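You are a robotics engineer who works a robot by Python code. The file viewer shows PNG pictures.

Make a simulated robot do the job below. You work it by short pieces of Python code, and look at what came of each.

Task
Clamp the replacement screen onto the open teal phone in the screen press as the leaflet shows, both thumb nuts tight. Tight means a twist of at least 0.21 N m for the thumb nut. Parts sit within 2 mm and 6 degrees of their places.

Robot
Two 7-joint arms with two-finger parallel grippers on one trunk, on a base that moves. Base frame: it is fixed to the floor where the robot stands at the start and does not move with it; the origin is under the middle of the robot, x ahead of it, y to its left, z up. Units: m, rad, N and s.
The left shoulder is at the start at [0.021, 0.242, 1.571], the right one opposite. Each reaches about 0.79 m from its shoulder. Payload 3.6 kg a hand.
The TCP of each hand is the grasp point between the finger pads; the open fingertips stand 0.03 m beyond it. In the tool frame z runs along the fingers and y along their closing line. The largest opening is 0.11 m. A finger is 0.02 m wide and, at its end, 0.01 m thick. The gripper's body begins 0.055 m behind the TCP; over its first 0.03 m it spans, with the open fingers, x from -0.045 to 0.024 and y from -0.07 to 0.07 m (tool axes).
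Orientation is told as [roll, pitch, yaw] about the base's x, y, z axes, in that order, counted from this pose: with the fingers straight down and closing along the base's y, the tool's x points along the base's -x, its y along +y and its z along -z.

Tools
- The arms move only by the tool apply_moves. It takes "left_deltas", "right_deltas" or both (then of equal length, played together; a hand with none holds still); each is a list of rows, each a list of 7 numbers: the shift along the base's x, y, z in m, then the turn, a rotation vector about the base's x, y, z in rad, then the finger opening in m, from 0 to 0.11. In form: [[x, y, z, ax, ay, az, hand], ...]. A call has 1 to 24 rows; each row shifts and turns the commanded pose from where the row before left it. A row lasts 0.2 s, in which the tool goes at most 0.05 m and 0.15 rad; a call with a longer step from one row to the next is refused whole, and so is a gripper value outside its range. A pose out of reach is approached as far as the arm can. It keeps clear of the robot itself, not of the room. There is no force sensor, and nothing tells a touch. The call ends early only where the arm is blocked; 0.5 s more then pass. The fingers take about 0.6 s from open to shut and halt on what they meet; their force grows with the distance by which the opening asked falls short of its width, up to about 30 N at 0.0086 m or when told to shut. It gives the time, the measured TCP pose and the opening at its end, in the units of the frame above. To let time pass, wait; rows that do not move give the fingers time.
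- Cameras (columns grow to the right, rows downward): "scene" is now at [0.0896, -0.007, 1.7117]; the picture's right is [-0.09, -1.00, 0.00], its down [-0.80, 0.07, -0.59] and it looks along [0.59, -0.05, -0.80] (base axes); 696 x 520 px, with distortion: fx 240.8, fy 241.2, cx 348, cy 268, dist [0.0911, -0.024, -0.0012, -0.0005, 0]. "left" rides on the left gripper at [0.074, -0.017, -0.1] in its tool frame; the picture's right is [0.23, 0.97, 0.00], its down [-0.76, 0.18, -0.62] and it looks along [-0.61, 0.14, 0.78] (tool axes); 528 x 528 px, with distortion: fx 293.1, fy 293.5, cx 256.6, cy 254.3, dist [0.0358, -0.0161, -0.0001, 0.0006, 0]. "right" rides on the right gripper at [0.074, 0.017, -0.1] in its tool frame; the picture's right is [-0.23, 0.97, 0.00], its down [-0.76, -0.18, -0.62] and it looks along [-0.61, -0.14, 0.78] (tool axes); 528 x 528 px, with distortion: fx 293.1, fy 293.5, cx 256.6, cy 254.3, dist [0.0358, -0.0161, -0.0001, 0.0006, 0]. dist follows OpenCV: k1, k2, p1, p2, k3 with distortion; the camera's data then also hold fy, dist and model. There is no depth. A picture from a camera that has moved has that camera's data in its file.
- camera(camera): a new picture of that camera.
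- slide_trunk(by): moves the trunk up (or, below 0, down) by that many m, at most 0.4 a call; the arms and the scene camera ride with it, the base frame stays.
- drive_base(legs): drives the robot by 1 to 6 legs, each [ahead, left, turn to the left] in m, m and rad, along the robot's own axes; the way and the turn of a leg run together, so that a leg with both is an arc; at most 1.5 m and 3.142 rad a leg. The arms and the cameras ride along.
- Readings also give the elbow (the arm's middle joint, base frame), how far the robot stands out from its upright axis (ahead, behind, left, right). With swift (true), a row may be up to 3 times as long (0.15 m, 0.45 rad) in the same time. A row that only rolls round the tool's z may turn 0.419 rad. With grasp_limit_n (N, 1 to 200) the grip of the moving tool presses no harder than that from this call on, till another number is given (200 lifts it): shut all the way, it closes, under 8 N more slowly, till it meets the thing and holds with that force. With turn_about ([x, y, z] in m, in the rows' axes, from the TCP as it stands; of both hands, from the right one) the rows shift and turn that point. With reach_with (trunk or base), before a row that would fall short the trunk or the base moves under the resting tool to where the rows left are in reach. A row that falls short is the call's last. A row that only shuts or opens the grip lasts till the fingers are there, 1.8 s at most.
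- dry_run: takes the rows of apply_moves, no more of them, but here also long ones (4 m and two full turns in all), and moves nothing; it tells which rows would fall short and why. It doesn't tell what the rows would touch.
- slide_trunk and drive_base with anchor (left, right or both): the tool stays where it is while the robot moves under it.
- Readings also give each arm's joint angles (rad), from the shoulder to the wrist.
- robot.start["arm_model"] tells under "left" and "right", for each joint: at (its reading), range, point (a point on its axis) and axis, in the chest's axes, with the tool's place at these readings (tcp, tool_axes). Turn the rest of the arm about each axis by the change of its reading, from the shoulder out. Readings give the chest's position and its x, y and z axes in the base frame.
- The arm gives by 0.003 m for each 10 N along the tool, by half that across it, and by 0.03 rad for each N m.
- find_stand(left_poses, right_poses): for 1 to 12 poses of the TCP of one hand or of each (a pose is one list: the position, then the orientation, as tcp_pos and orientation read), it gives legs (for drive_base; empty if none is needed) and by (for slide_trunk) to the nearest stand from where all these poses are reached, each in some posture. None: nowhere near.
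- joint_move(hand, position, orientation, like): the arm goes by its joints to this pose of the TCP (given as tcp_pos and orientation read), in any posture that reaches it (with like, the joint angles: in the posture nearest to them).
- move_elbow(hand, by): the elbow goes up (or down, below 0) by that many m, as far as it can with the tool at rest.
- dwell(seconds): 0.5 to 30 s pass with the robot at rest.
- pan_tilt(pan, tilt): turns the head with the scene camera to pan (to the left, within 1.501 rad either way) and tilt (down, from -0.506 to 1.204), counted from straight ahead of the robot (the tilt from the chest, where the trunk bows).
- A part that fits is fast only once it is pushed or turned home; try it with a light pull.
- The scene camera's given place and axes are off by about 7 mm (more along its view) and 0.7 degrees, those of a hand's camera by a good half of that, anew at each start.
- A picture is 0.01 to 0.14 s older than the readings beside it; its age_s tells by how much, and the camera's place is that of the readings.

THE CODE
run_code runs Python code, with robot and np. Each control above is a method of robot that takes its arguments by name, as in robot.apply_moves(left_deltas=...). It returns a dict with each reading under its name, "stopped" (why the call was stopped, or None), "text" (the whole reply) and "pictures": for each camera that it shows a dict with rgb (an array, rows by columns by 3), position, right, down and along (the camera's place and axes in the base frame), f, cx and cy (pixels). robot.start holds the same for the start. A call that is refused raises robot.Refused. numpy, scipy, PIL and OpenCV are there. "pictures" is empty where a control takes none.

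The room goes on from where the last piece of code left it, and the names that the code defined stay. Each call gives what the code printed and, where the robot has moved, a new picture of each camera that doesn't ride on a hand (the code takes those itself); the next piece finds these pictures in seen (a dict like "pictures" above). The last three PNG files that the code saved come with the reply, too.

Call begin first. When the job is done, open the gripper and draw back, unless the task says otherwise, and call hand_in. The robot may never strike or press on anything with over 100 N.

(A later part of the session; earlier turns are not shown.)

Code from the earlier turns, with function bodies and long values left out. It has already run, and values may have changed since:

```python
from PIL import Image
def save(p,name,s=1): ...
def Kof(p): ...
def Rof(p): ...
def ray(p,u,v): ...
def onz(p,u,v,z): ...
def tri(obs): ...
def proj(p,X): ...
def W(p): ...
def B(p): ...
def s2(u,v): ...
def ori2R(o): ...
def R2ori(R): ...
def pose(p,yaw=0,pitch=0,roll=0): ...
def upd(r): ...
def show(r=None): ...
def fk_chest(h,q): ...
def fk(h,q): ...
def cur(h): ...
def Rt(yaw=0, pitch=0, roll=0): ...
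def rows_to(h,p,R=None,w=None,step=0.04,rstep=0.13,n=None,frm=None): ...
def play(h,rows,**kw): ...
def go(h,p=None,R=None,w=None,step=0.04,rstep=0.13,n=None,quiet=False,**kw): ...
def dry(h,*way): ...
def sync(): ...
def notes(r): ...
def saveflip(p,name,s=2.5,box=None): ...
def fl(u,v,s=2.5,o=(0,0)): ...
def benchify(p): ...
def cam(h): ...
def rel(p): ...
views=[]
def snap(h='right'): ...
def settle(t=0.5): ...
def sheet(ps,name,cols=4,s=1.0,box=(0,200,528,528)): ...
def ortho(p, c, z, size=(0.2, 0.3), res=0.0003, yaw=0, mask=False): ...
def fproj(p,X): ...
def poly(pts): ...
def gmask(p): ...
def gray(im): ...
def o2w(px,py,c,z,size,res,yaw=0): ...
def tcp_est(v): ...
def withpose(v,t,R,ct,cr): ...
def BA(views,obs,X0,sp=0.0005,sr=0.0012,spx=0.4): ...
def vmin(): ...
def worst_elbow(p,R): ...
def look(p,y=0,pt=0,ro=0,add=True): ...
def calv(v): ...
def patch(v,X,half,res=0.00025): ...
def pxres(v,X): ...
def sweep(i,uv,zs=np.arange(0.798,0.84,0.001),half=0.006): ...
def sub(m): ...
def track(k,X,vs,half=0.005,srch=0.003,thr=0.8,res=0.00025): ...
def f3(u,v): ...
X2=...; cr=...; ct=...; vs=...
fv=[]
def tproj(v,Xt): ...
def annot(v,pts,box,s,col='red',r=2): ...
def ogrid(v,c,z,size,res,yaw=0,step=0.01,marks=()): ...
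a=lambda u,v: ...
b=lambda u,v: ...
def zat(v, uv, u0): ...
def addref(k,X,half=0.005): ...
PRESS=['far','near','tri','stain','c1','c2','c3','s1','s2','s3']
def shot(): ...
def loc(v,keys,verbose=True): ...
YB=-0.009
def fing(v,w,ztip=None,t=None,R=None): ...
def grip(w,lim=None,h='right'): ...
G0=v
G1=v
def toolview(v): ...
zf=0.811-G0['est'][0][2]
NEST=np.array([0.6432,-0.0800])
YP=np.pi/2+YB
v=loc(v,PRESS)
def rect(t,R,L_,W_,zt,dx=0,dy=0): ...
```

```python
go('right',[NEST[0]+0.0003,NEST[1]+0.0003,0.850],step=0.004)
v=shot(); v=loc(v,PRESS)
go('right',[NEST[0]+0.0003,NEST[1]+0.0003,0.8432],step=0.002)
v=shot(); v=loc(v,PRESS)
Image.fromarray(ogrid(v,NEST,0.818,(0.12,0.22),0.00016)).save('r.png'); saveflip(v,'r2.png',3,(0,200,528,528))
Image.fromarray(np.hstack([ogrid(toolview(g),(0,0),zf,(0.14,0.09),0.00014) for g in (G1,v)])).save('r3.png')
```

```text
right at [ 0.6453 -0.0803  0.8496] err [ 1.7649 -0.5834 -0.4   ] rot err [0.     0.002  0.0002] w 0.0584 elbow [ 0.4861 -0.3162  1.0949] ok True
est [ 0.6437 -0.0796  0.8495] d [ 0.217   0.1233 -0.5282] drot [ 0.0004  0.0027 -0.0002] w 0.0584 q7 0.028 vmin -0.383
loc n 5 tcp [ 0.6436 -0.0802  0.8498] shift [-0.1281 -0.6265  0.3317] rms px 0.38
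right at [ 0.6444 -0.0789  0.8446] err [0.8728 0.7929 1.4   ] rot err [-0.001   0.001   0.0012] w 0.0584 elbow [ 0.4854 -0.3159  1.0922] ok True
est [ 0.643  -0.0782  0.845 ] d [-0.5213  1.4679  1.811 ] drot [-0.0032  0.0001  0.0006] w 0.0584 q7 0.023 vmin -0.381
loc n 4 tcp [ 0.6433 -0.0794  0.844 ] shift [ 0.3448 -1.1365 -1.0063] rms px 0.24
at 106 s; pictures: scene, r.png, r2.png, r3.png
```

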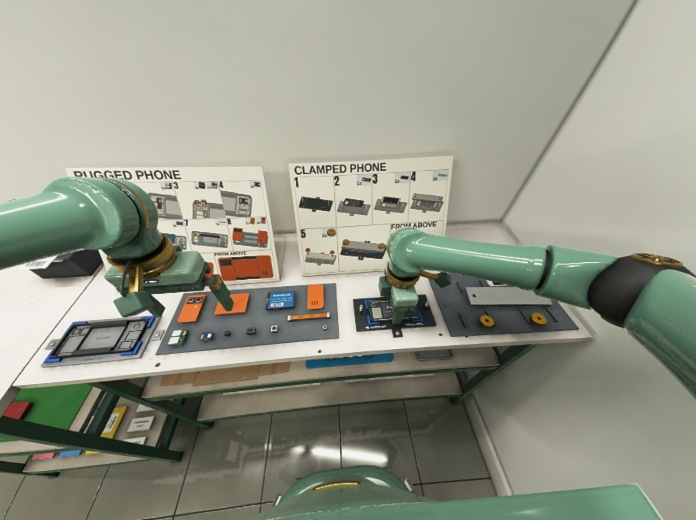

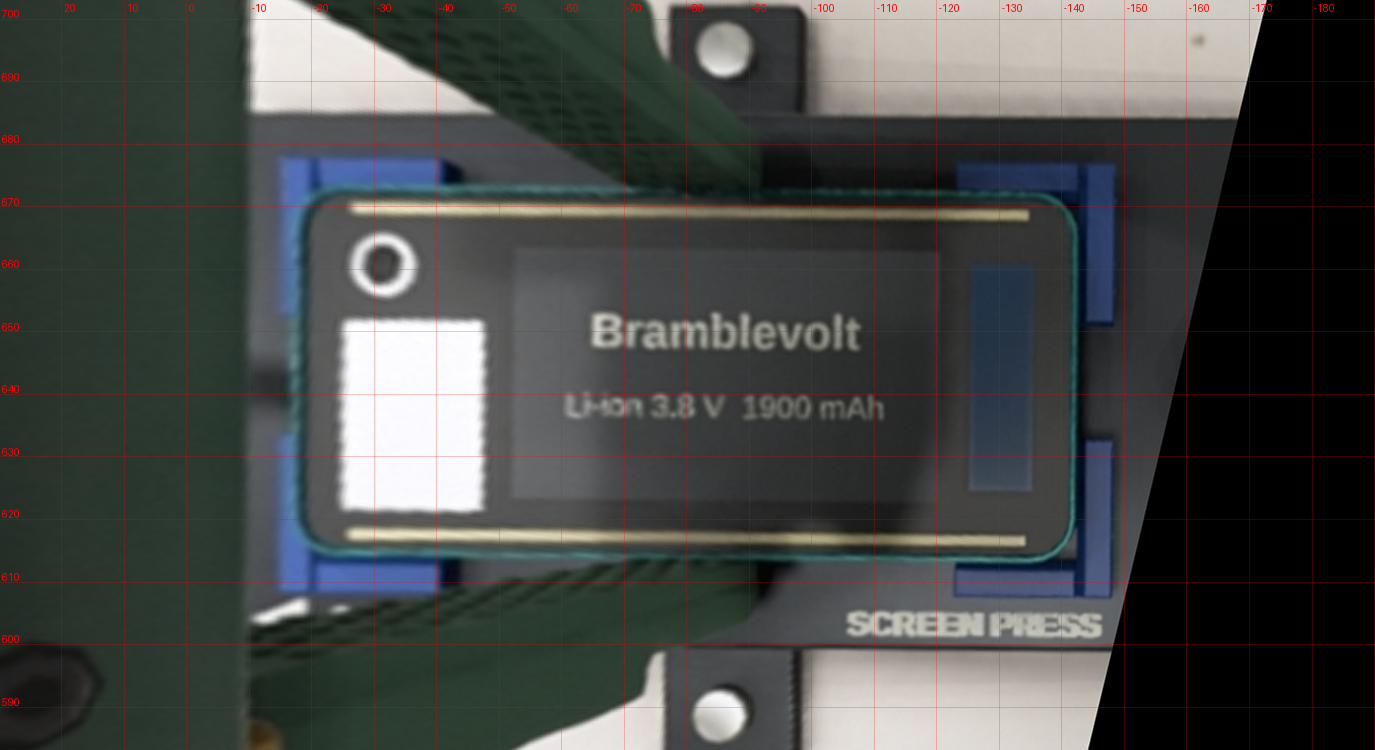

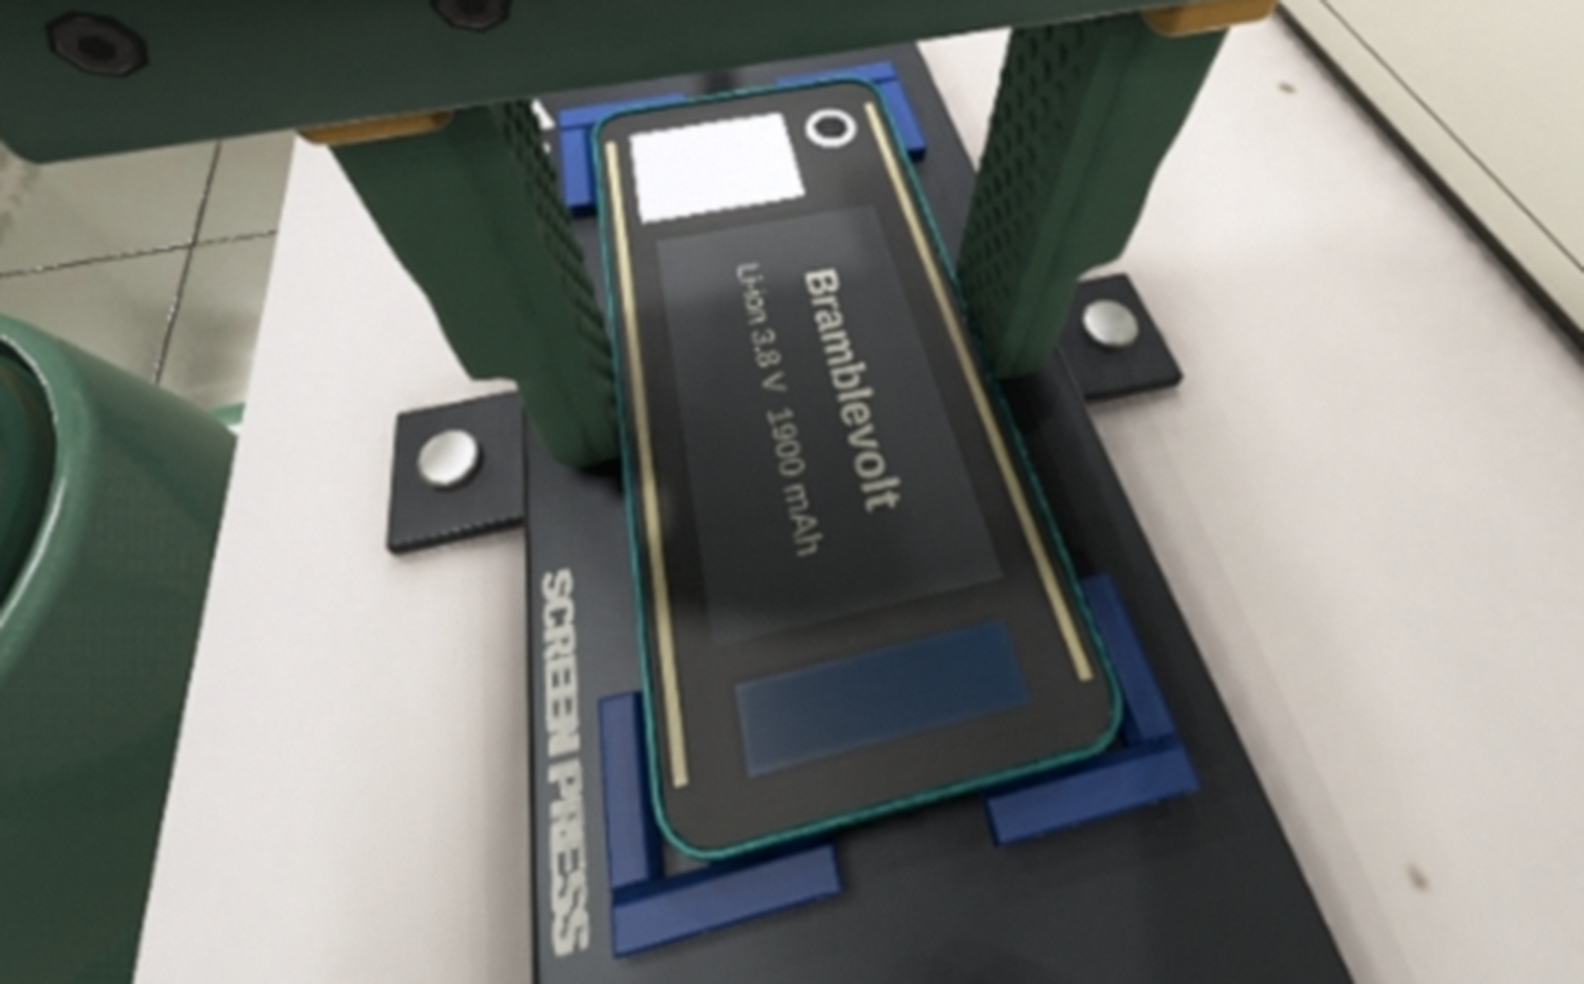

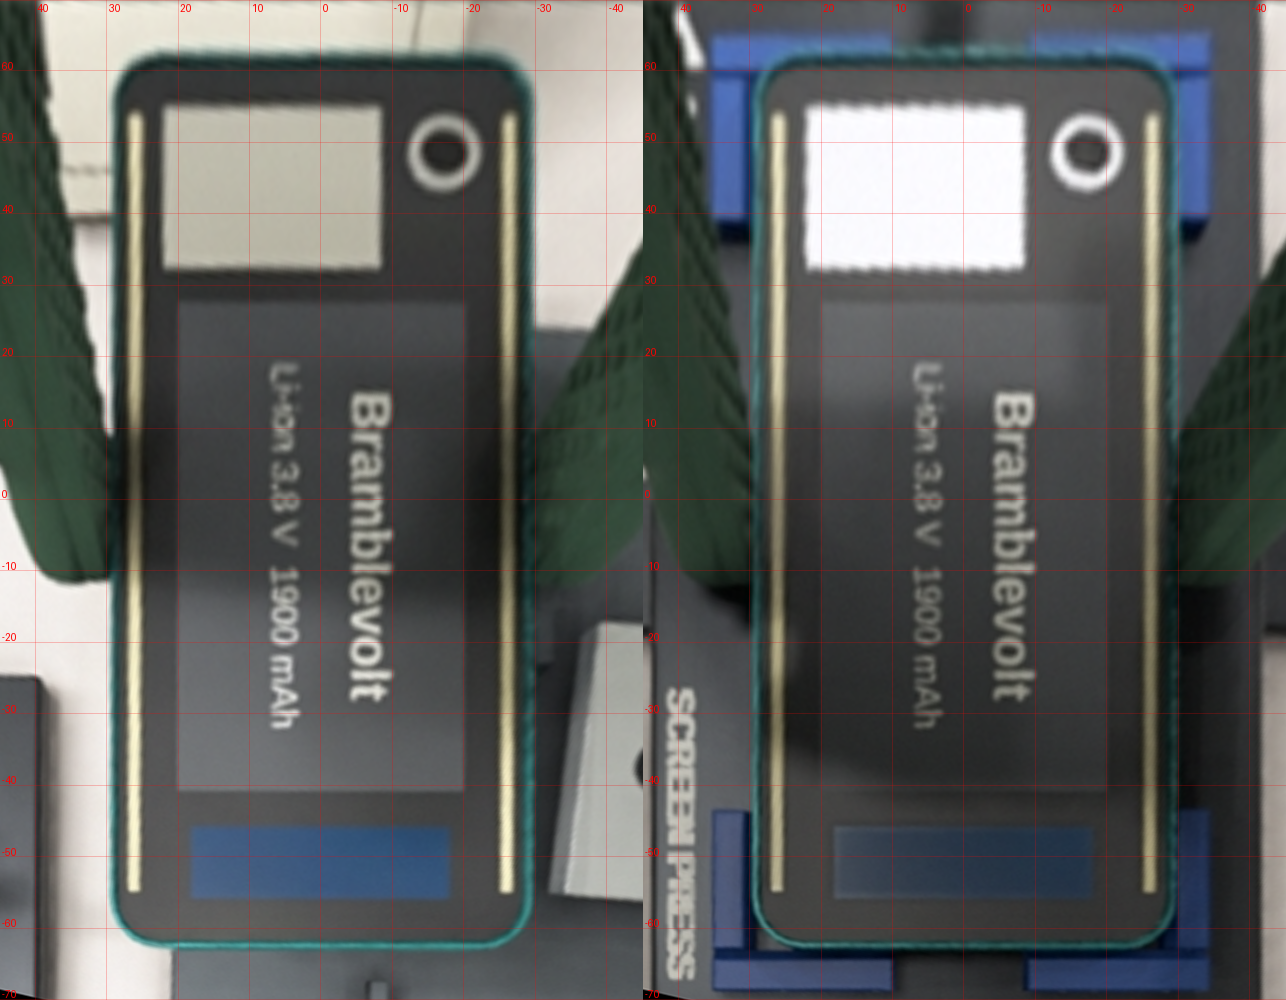

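```python
go('right',[NEST[0]+0.0003,NEST[1]+0.0003,0.8422],step=0.002)
v=shot(); v=loc(v,PRESS)
grip(0.072)
go('right',[NEST[0],NEST[1],0.90],step=0.015)
pv=[]
go('right',w=0.11,quiet=True); pv.append(loc(shot(),PRESS))
go('right',[0.65,-0.08,0.90],Rt(0.2),quiet=True); pv.append(loc(shot(),PRESS))
go('right',[0.66,-0.08,0.90],Rt(0.2,-0.7),quiet=True); pv.append(loc(shot(),PRESS))
def lmk(X,vv,half=0.005):
    ob=track('x',np.array(X,float),vv,half); 
    return tri([(vv[j],*uv) for _,j,uv in ob]) if ob else None
for X in ([0.661,-0.0315,0.818],[0.650,-0.068,0.818],[0.649,-0.105,0.818],[0.6245,-0.126,0.818]): print(lmk(X,pv))
Image.fromarray(ogrid(pv[1],NEST,0.818,(0.12,0.22),0.00016)).save('r.png'); saveflip(pv[2],'r2.png',3,(0,200,528,528))
```

```text
right at [ 0.6447 -0.0799  0.8422] err [ 1.1717 -0.1614  0.    ] rot err [-0.001   0.001   0.0012] w 0.0584 elbow [ 0.4874 -0.3146  1.0922] ok True
est [ 0.6436 -0.0787  0.843 ] d [0.1201 0.9522 0.7762] drot [-0.001   0.0017 -0.0004] w 0.0584 q7 0.019 vmin -0.38
loc n 4 tcp [ 0.6434 -0.0794  0.8431] shift [-0.1797 -0.6347  0.0977] rms px 0.25
width 0.0724
right at [ 0.6426 -0.0797  0.9001] err [-0.5805  0.3342  0.1   ] rot err [0.001  0.001  0.0012] w 0.0724 elbow [ 0.4919 -0.3235  1.1245] ok True
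est [ 0.6438 -0.0798  0.901 ] d [0.5573 0.1887 0.9804] drot [-0.0006  0.0031  0.0007] w 0.1098 q7 0.113 vmin -0.39
loc n 9 tcp [ 0.6432 -0.0798  0.9008] shift [-0.5324 -0.0215 -0.1445] rms px 0.13
est [ 0.651  -0.0797  0.9004] d [1.0491 0.331  0.3774] drot [-0.0003  0.004  -0.0012] w 0.1098 q7 1.429 vmin -0.386
loc n 9 tcp [ 0.651  -0.0802  0.9007] shift [-0.0447 -0.5512  0.2822] rms px 0.21
est [ 0.6602 -0.0806  0.9013] d [ 0.2418 -0.5804  1.2684] drot [ 0.0038  0.005  -0.0019] w 0.1098 q7 1.686 vmin -0.434
loc n 1 tcp [ 0.6602 -0.0805  0.9012] shift [-0.0519  0.0451 -0.0633] rms px 0.01
(array([ 0.6638, -0.0302,  0.8154]), [0.0001, 0.0001, 0.0])
(array([ 0.6526, -0.0675,  0.8154]), [0.0, 0.0001, 0.0])
(array([ 0.6516, -0.1053,  0.8154]), [0.0001, 0.0001, 0.0001])
None
at 116 s; pictures: scene, r.png, r2.png
```

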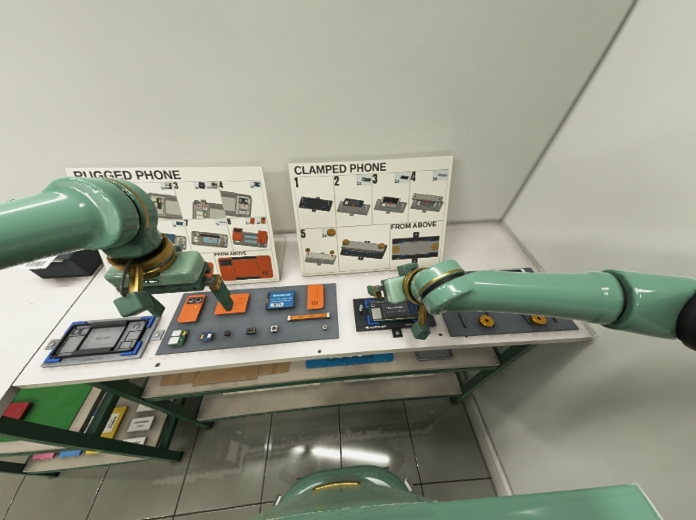

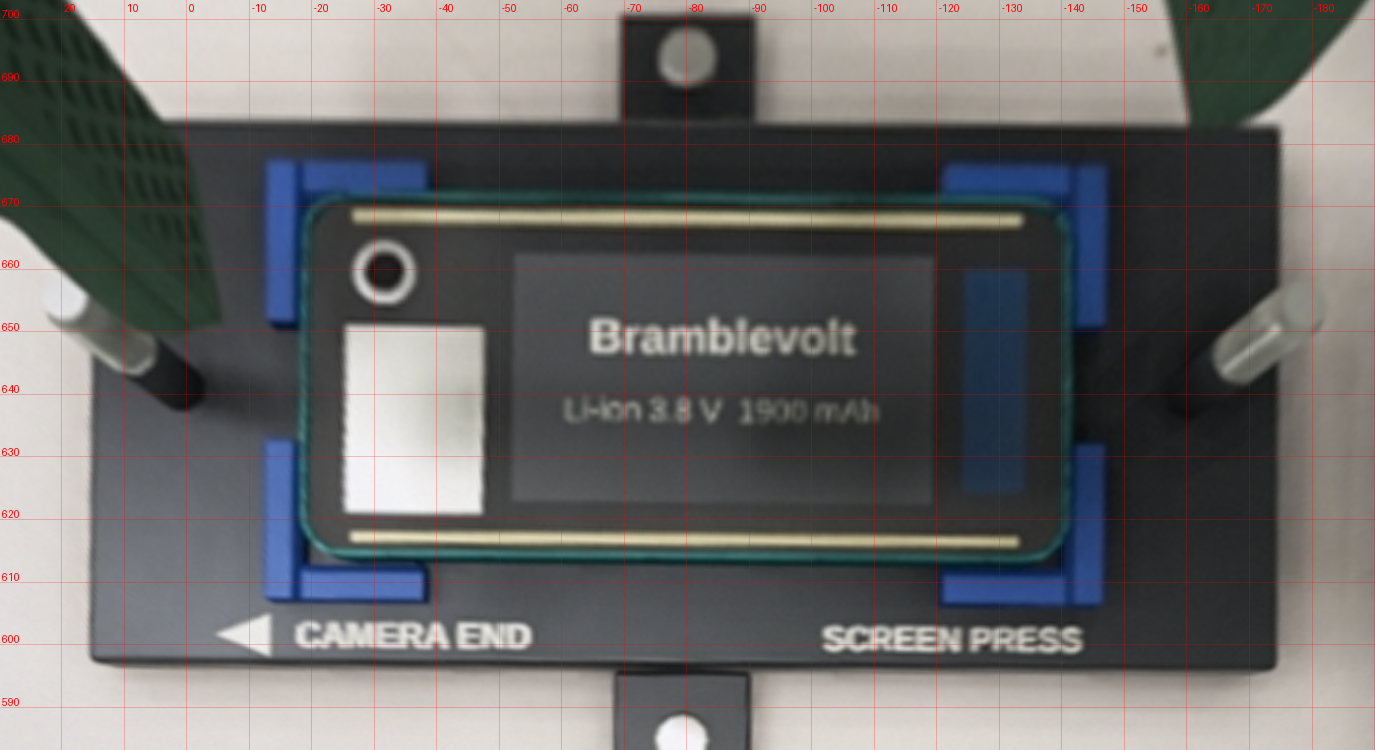

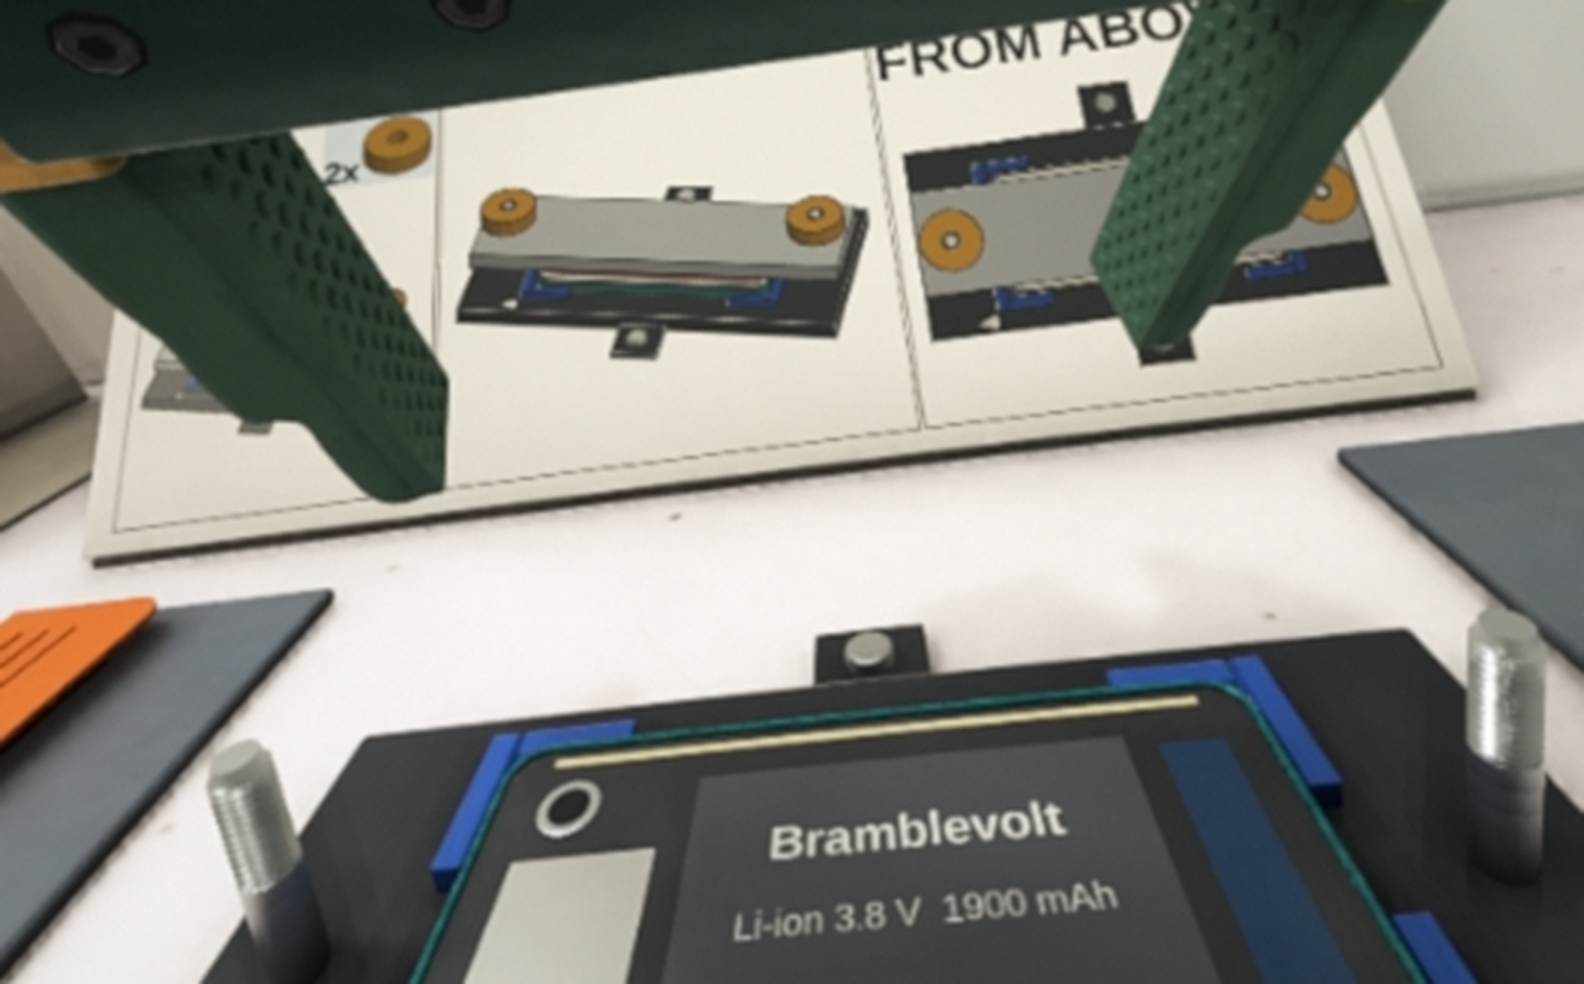

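```python
go('right',[0.66,-0.08,0.90],Rt(0.2,-0.3),quiet=True)
go('right',[0.625,-0.08,0.875],Rt(0.2,-0.5),quiet=True); pv.append(loc(shot(),PRESS))
go('right',[0.70,-0.08,0.885],Rt(0.0,0.35),quiet=True); pv.append(loc(shot(),PRESS))
ims=[]
for v in (pv[1],pv[3],pv[4]):
    print(v['position'])
    ims.append(np.vstack([ogrid(v,(0.6715,-0.115),0.8154,(0.016,0.03),0.00006,step=0.002),ogrid(v,(0.613,-0.115),0.8154,(0.016,0.03),0.00006,step=0.002),ogrid(v,(0.643,-0.138),0.8154,(0.016,0.03),0.00006,step=0.002)]))
Image.fromarray(np.hstack(ims)).save('r.png'); saveflip(pv[3],'r2.png',4,(100,300,500,528))
```

```text
est [ 0.6264 -0.0799  0.8753] d [1.4465 0.0636 0.3477] drot [ 0.0014  0.0017 -0.001 ] w 0.1098 q7 1.686 vmin -0.43
loc n 9 tcp [ 0.6266 -0.0802  0.8751] shift [ 0.1378 -0.2198 -0.2683] rms px 0.16
est [ 0.7012 -0.0804  0.8851] d [ 1.2415 -0.3756  0.0764] drot [ 0.002  -0.0002 -0.0038] w 0.1098 q7 1.323 vmin -0.307
loc n 6 tcp [ 0.7006 -0.0806  0.8851] shift [-0.5915 -0.2095  0.0208] rms px 0.24
[ 0.5778 -0.0796  1.    ]
[ 0.5152 -0.0873  0.9276]
[ 0.6669 -0.0656  1.0028]
at 121 s; pictures: scene, r.png, r2.png
```

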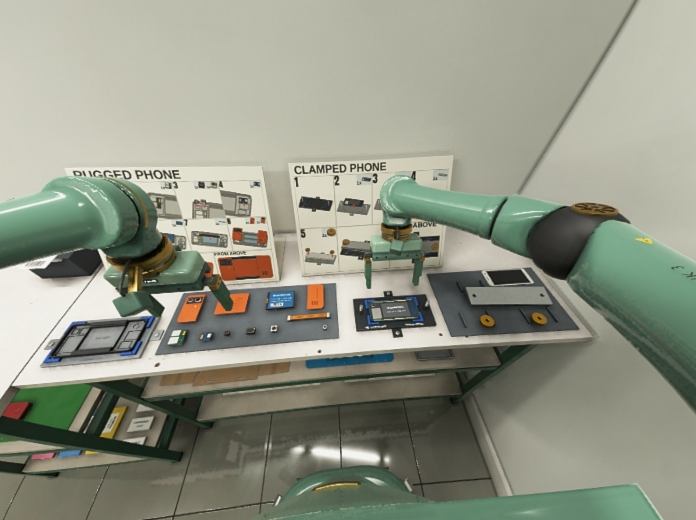

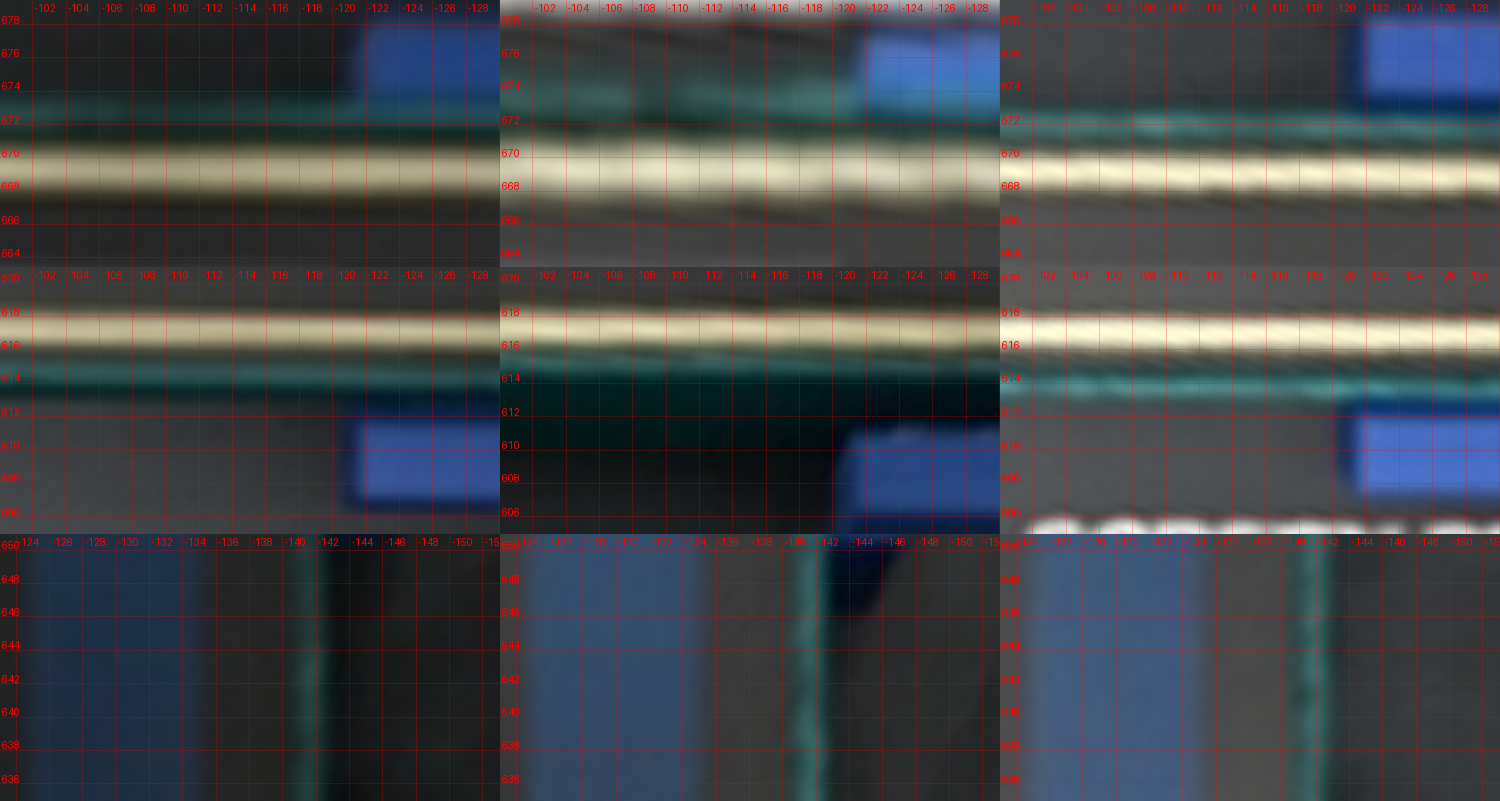

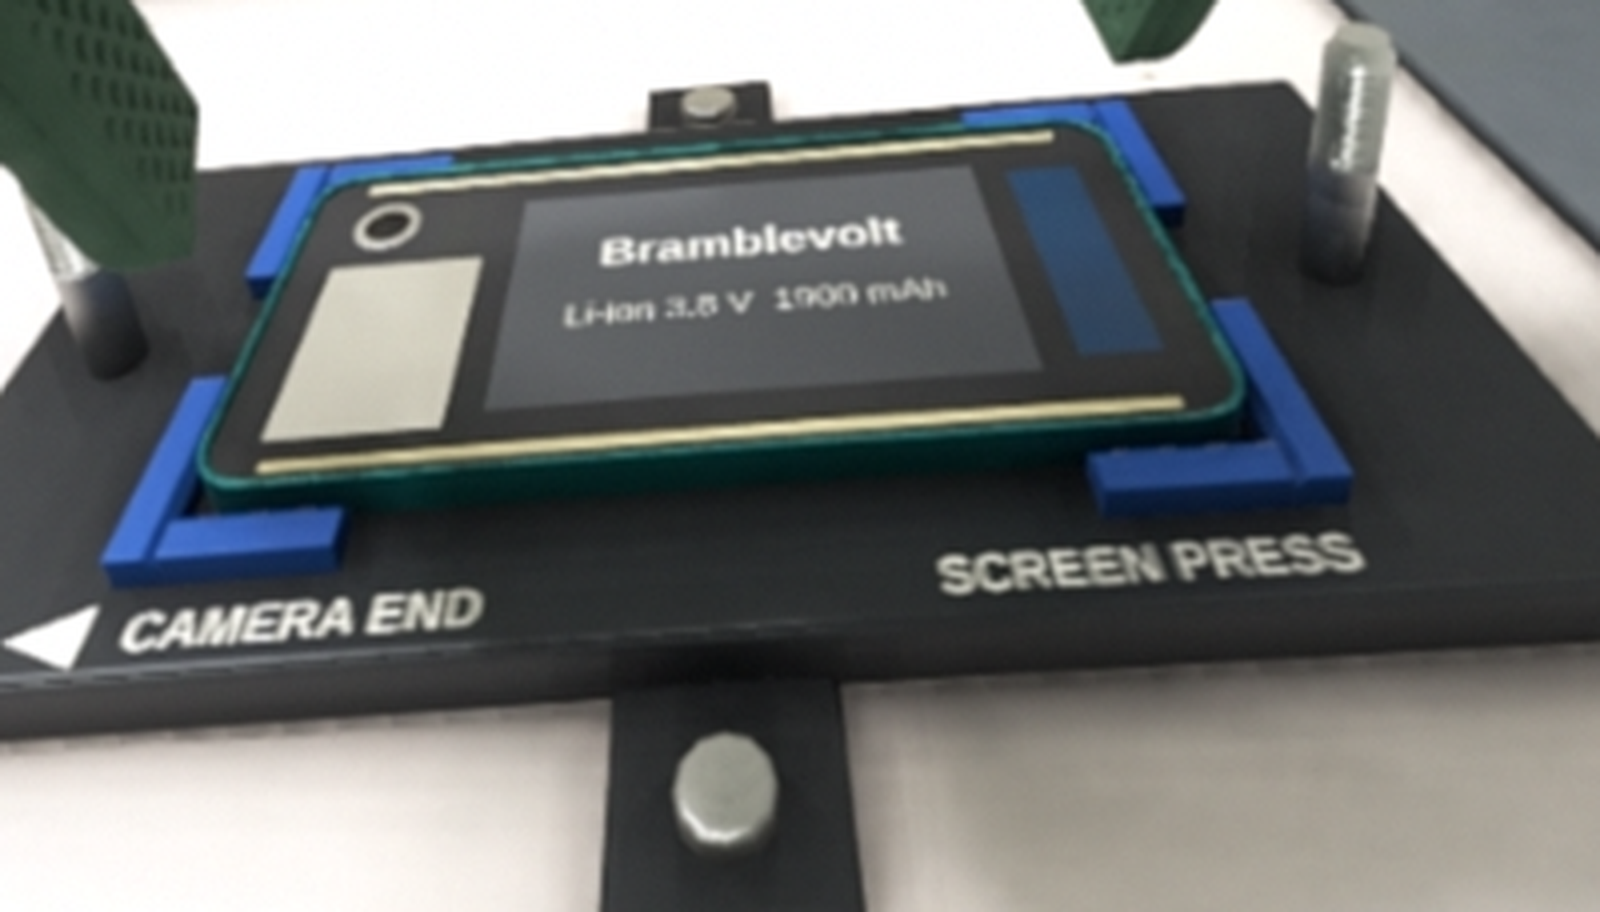

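```python
tv=withpose(fv[3],np.zeros(3),np.eye(3),ct,cr)
for pt in [(688,398),(655,287),(632,285),(600,130),(582,0),(838,365),(848,258),(895,233),(910,115),(935,0)]:
    o,d=ray(tv,*fl(*pt,4,(80,240))); print(pt,(o+d*(0.01-o[0])/d[0])*1000)
def strips(v,z,c,yaw):
    res=0.0001; im=ortho(v,c,z,(0.075,0.135),res,yaw).astype(float); g=im[...,0]+im[...,1]
    nh,nw=g.shape; out=[]
    for s in(1,-1):
        r0=int((nh-1)/2-s*0.026/res); band=g[r0-20:r0+21]; pts=[]
        for x0 in (200,1050):
            pr=band[:,x0:x0+100].mean(1); pr=np.clip(pr-(pr.max()+pr.min())/2,0,None); yy=r0-20+(pr*np.arange(41)).sum()/pr.sum(); pts.append(-(yy-(nh-1)/2)*res)
        pr=band[14:27].mean(0); l=pr[100:200]; r_=pr[-200:-100]
        xl=100+np.argmax(np.convolve(np.gradient(l),np.ones(7),'same')[5:-5])+5; xr=nw-200+np.argmin(np.convolve(np.gradient(r_),np.ones(7),'same')[5:-5])+5
        out.append((np.mean(pts),(pts[0]-pts[1])/0.085,-((xl+xr)/2-(nw-1)/2)*res,(xr-xl)*res))
    o=np.mean(out,0); return np.array([c[0]+o[0],c[1]+o[2],yaw-o[1],o[3],out[0][0]-out[1][0]])
for v in (pv[0],pv[1],pv[3],pv[4]): print(np.round(strips(v,0.8154,NEST,YB)*1000,2))
SCR=np.array([0.7282,-0.4233]); YS=np.pi/2-0.007
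go('right',[0.68,-0.15,0.93],Rt(0.6),quiet=True)
go('right',[0.72,-0.33,0.91],Rt(YS),w=0.064,quiet=True)
go('right',[SCR[0],SCR[1],0.87],Rt(YS),step=0.02)
v=shot(); v=loc(v,['ear','fc','dc','dc2'])
Image.fromarray(ogrid(v,SCR,0.808,(0.12,0.16),0.00013,marks=fing(v,v['w']))).save('r.png'); saveflip(v,'r2.png',3,(0,200,528,528))
```

```text
(688, 398) [10.      8.8741 26.702 ]
(655, 287) [10.     11.1467  1.4292]
(632, 285) [10.     13.3581  0.2639]
(600, 130) [ 10.      14.0786 -24.0808]
(582, 0) [ 10.      13.8862 -38.9207]
(838, 365) [10.     -9.1644 26.153 ]
(848, 258) [10.     -8.8471  2.9053]
(895, 233) [ 10.     -13.5891  -0.1424]
(910, 115) [ 10.     -13.1094 -18.9483]
(935, 0) [ 10.     -13.6238 -33.0951]
[643.37 -79.7   -9.11 108.5   52.12]
[643.53 -79.75  -7.96 108.6   52.11]
[643.53 -79.78  -7.45 108.25  52.02]
[643.36 -79.82  -9.01 108.45  52.11]
right at [ 0.7298 -0.4228  0.8699] err [ 1.5864  0.5237 -0.1   ] rot err [ 0.001   0.003  -0.0008] w 0.0637 elbow [ 0.4515 -0.3764  1.1226] ok True
est [ 0.7291 -0.4218  0.8696] d [ 0.9167  1.4563 -0.4224] drot [-0.0034  0.0029  0.0005] w 0.0637 q7 -1.129 vmin -0.523
loc n 4 tcp [ 0.7283 -0.4214  0.8688] shift [-0.7756  0.4274 -0.7458] rms px 0.66
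at 127 s; pictures: scene, r.png, r2.png
```

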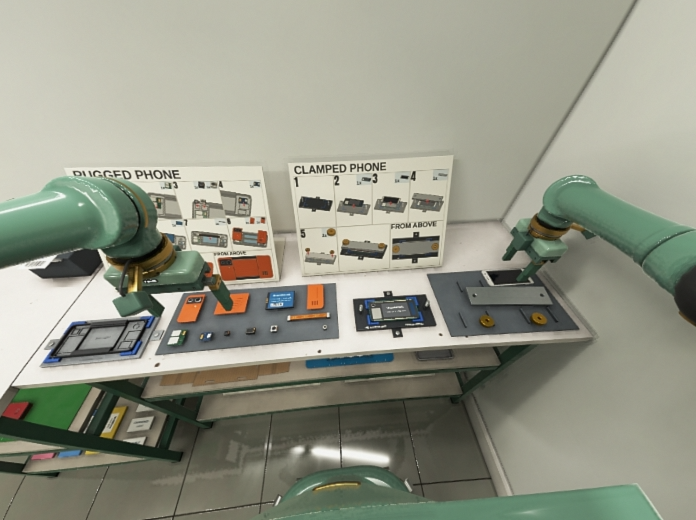

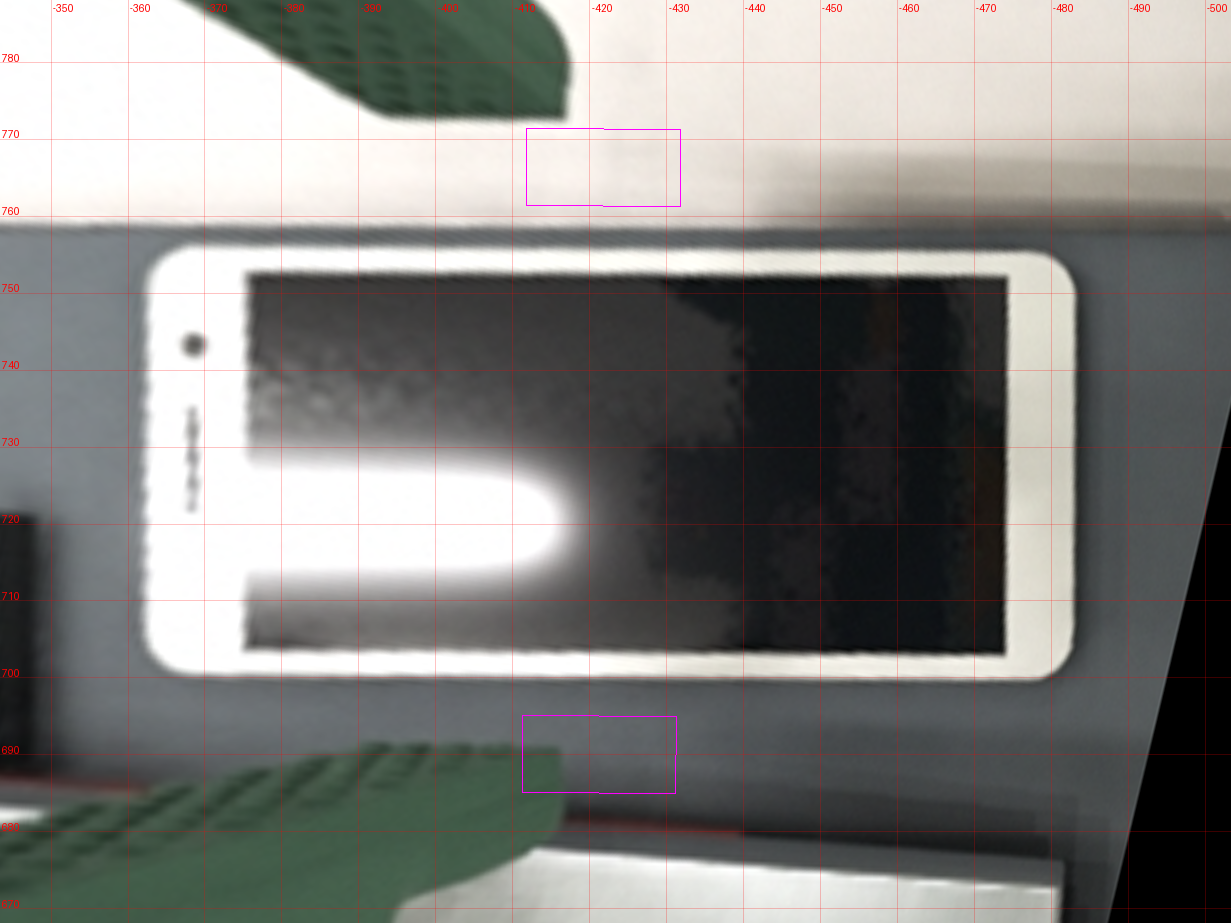

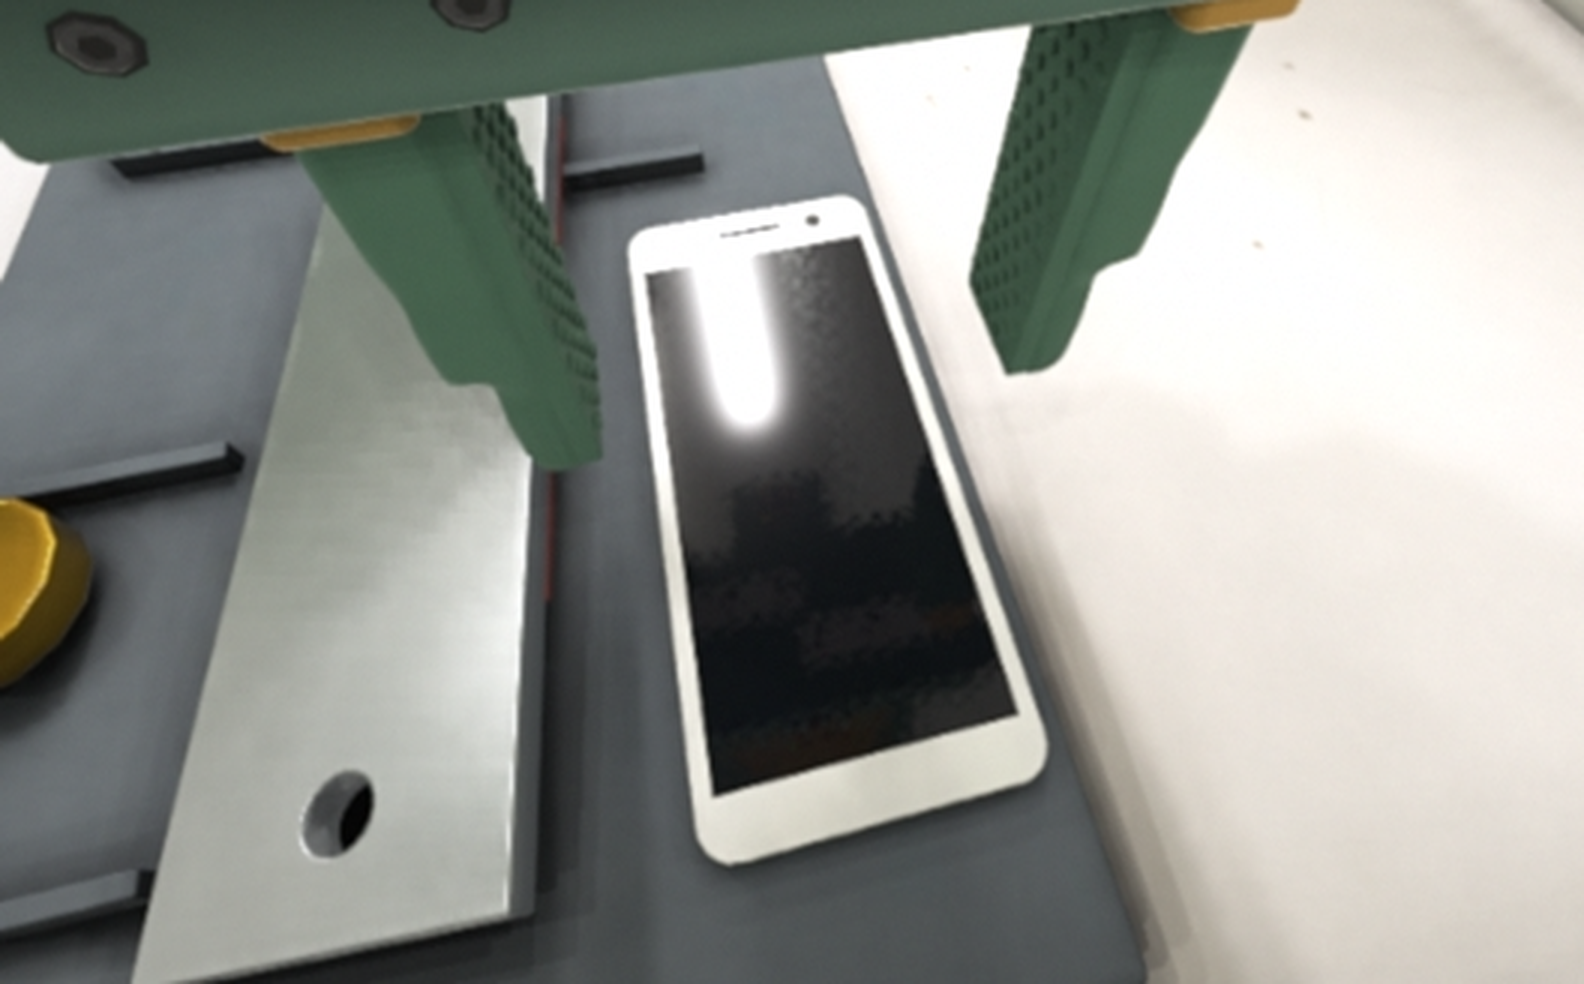

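```python
SV=v
def rawview(q):
    r=dict(q); r.update(q['raw']); r['est']=tcp_est(r); return r
nold=len(views)
newv=pv+[SV]
views2=views+[rawview(q) for q in newv]
vs2=vs+newv
LM2=dict(X2)
LM2['dc3']=np.array([0.7525,-0.4745,0.8088]); LM2['dc4']=np.array([0.753,-0.376,0.8085])
LM2['mat1']=np.array([0.5655,-0.2050,0.804])
for it in range(2):
    obs=[]
    for k in LM2:
        ph=k in('ring','B','t','mah','li','bl1','bl2','sh')
        obs+=track(k,LM2[k],vs2[:nold] if ph else vs2,half=0.003 if k.startswith('dc') else 0.005)
    keep={k:LM2[k] for k in LM2 if any(o[0]==k for o in obs)}
    ct2,cr2,X3,vs2=BA(views2,obs,keep); LM2.update(X3)
for k in X3: print(k,X3[k],sum(o[0]==k for o in obs))
# mat top: foot of ribs seen from different sides
Image.fromarray(np.vstack([np.hstack([ogrid(vs2[i],(0.724,-0.343),z,(0.03,0.03),0.0001,step=0.002) for i in (12,15,16,18,len(vs2)-1)]) for z in (0.803,0.805,0.811)])).save('r.png')
```

```text
mount [-2.9245 -2.1767  1.1555] [ 0.0097 -0.0047 -0.0053] sd [0.3862 0.3199 0.6146 1.1073 1.5863 1.0185] px rms 0.19502063188764057 pose rms [0.4499 0.2887 0.203  0.2504 0.2652 0.3982]
mount [-2.9863 -2.2466  1.1622] [ 0.0094 -0.0044 -0.0053] sd [0.3872 0.3199 0.6177 1.1109 1.5885 1.0132] px rms 0.1855052602154298 pose rms [0.4506 0.2881 0.2006 0.2793 0.2768 0.3839]
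far [ 0.7017 -0.0796  0.8058] 16
near [ 0.585  -0.08    0.8062] 11
tri [ 0.6029 -0.0067  0.8092] 10
stain [ 0.5715 -0.1842  0.7998] 8
c1 [ 0.6028 -0.0184  0.8093] 11
c2 [ 0.6025 -0.0407  0.8096] 11
c3 [ 0.6021 -0.0534  0.8093] 13
s1 [ 0.6017 -0.1045  0.8096] 13
s2 [ 0.6017 -0.1242  0.8097] 12
s3 [ 0.6007 -0.1442  0.8095] 6
ring [ 0.739  -0.2615  0.8106] 9
B [ 0.7028 -0.2513  0.8106] 12
t [ 0.663  -0.2487  0.8107] 12
mah [ 0.6589 -0.2367  0.8108] 12
li [ 0.7061 -0.2393  0.8105] 10
bl1 [ 0.6425 -0.2249  0.8108] 11
bl2 [ 0.6394 -0.26    0.8116] 3
sh [ 0.7232 -0.2229  0.8108] 9
ear [ 0.7287 -0.3691  0.8075] 10
fc [ 0.743  -0.3691  0.8076] 6
dc [ 0.7047 -0.3768  0.808 ] 10
dc2 [ 0.7027 -0.4736  0.8079] 6
dc3 [ 0.753  -0.4748  0.8079] 5
dc4 [ 0.7534 -0.376   0.8077] 5
mat1 [ 0.5648 -0.2062  0.8019] 7
at 127 s; pictures: r.png
```

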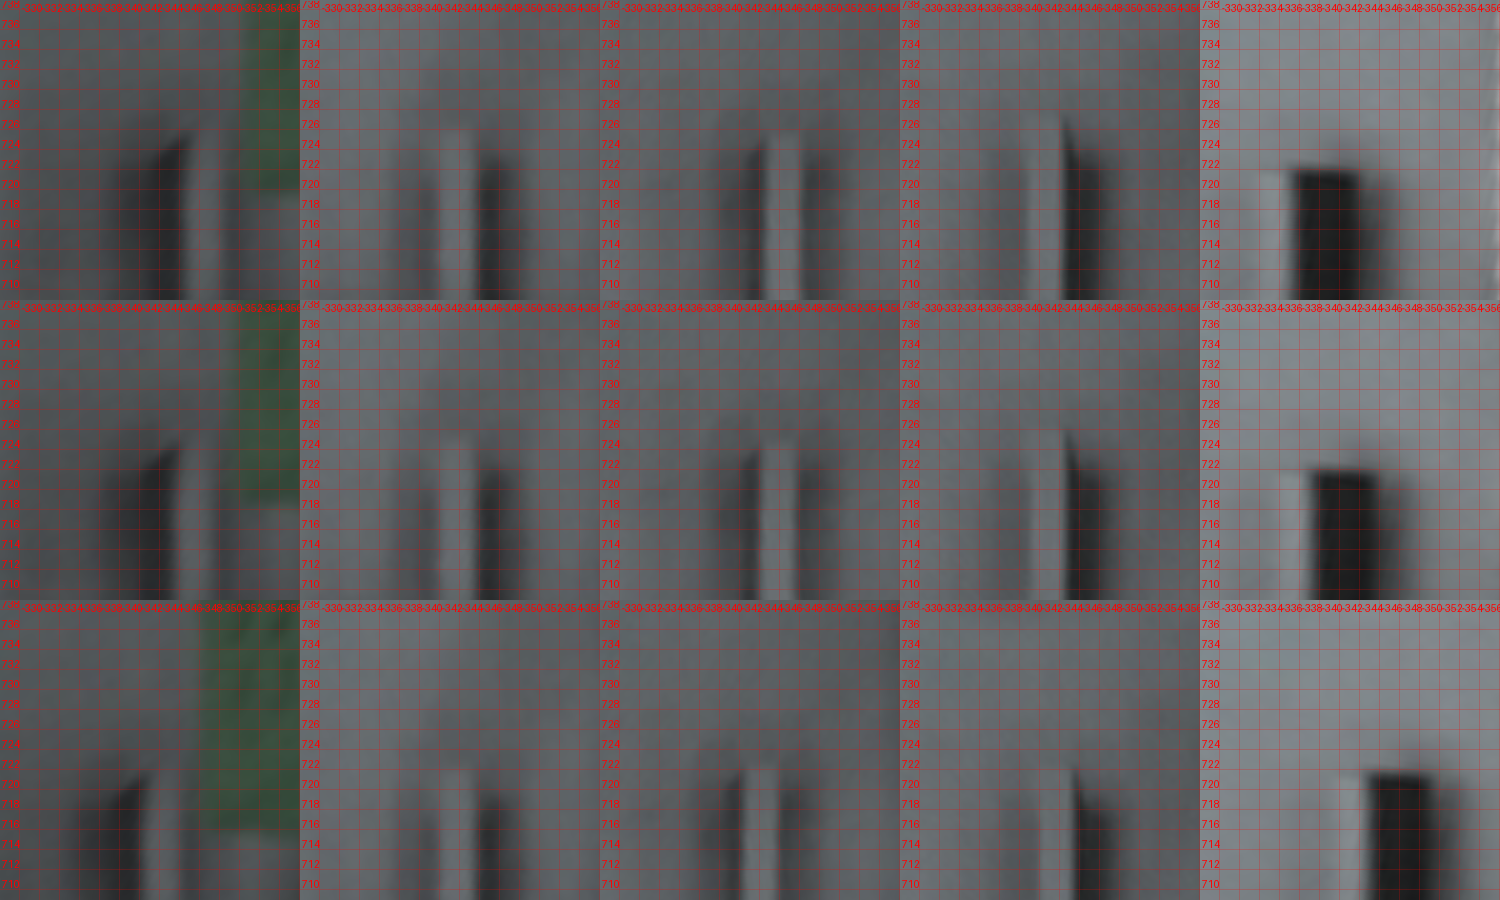

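```python
for k in ('dc2','dc3','dc4','dc'):
    REFV=list(vs); X=X3[k]+[0,0,0.0003]; addref(k,X)
SK=['ear','fc','dc','dc2','dc3','dc4']
SCR=np.array([0.7280,-0.4230])
go('right',[SCR[0],SCR[1]-0.001,0.848],w=0.061,step=0.008)
v=shot(); v=loc(v,SK)
go('right',[SCR[0],SCR[1]-0.001,0.8358],step=0.003)
v=shot(); v=loc(v,SK)
Image.fromarray(ogrid(v,SCR,0.808,(0.12,0.16),0.00013,marks=fing(v,v['w']))).save('r.png'); saveflip(v,'r2.png',3,(0,200,528,528))
```

```text
right at [ 0.7291 -0.423   0.8473] err [ 1.0874  1.0467 -0.7   ] rot err [-0.002   0.004   0.0002] w 0.061 elbow [ 0.4554 -0.3669  1.111 ] ok True
est [ 0.7283 -0.423   0.8477] d [ 0.3248  0.9724 -0.3073] drot [-0.003   0.0031  0.0001] w 0.061 q7 -1.189 vmin -0.524
loc n 6 tcp [ 0.7278 -0.4226  0.8475] shift [-0.5663  0.3931 -0.1546] rms px 1.03
right at [ 0.73   -0.4233  0.835 ] err [ 2.0301  0.7132 -0.8   ] rot err [-0.002   0.004   0.0012] w 0.061 elbow [ 0.4613 -0.3609  1.1068] ok True
est [ 0.7283 -0.4223  0.8353] d [ 0.275   1.691  -0.5001] drot [-0.0028  0.0031 -0.0004] w 0.061 q7 -1.225 vmin -0.524
loc n 5 tcp [ 0.7279 -0.4227  0.8356] shift [-0.3625 -0.3415  0.2629] rms px 0.24
at 131 s; pictures: scene, r.png, r2.png
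```

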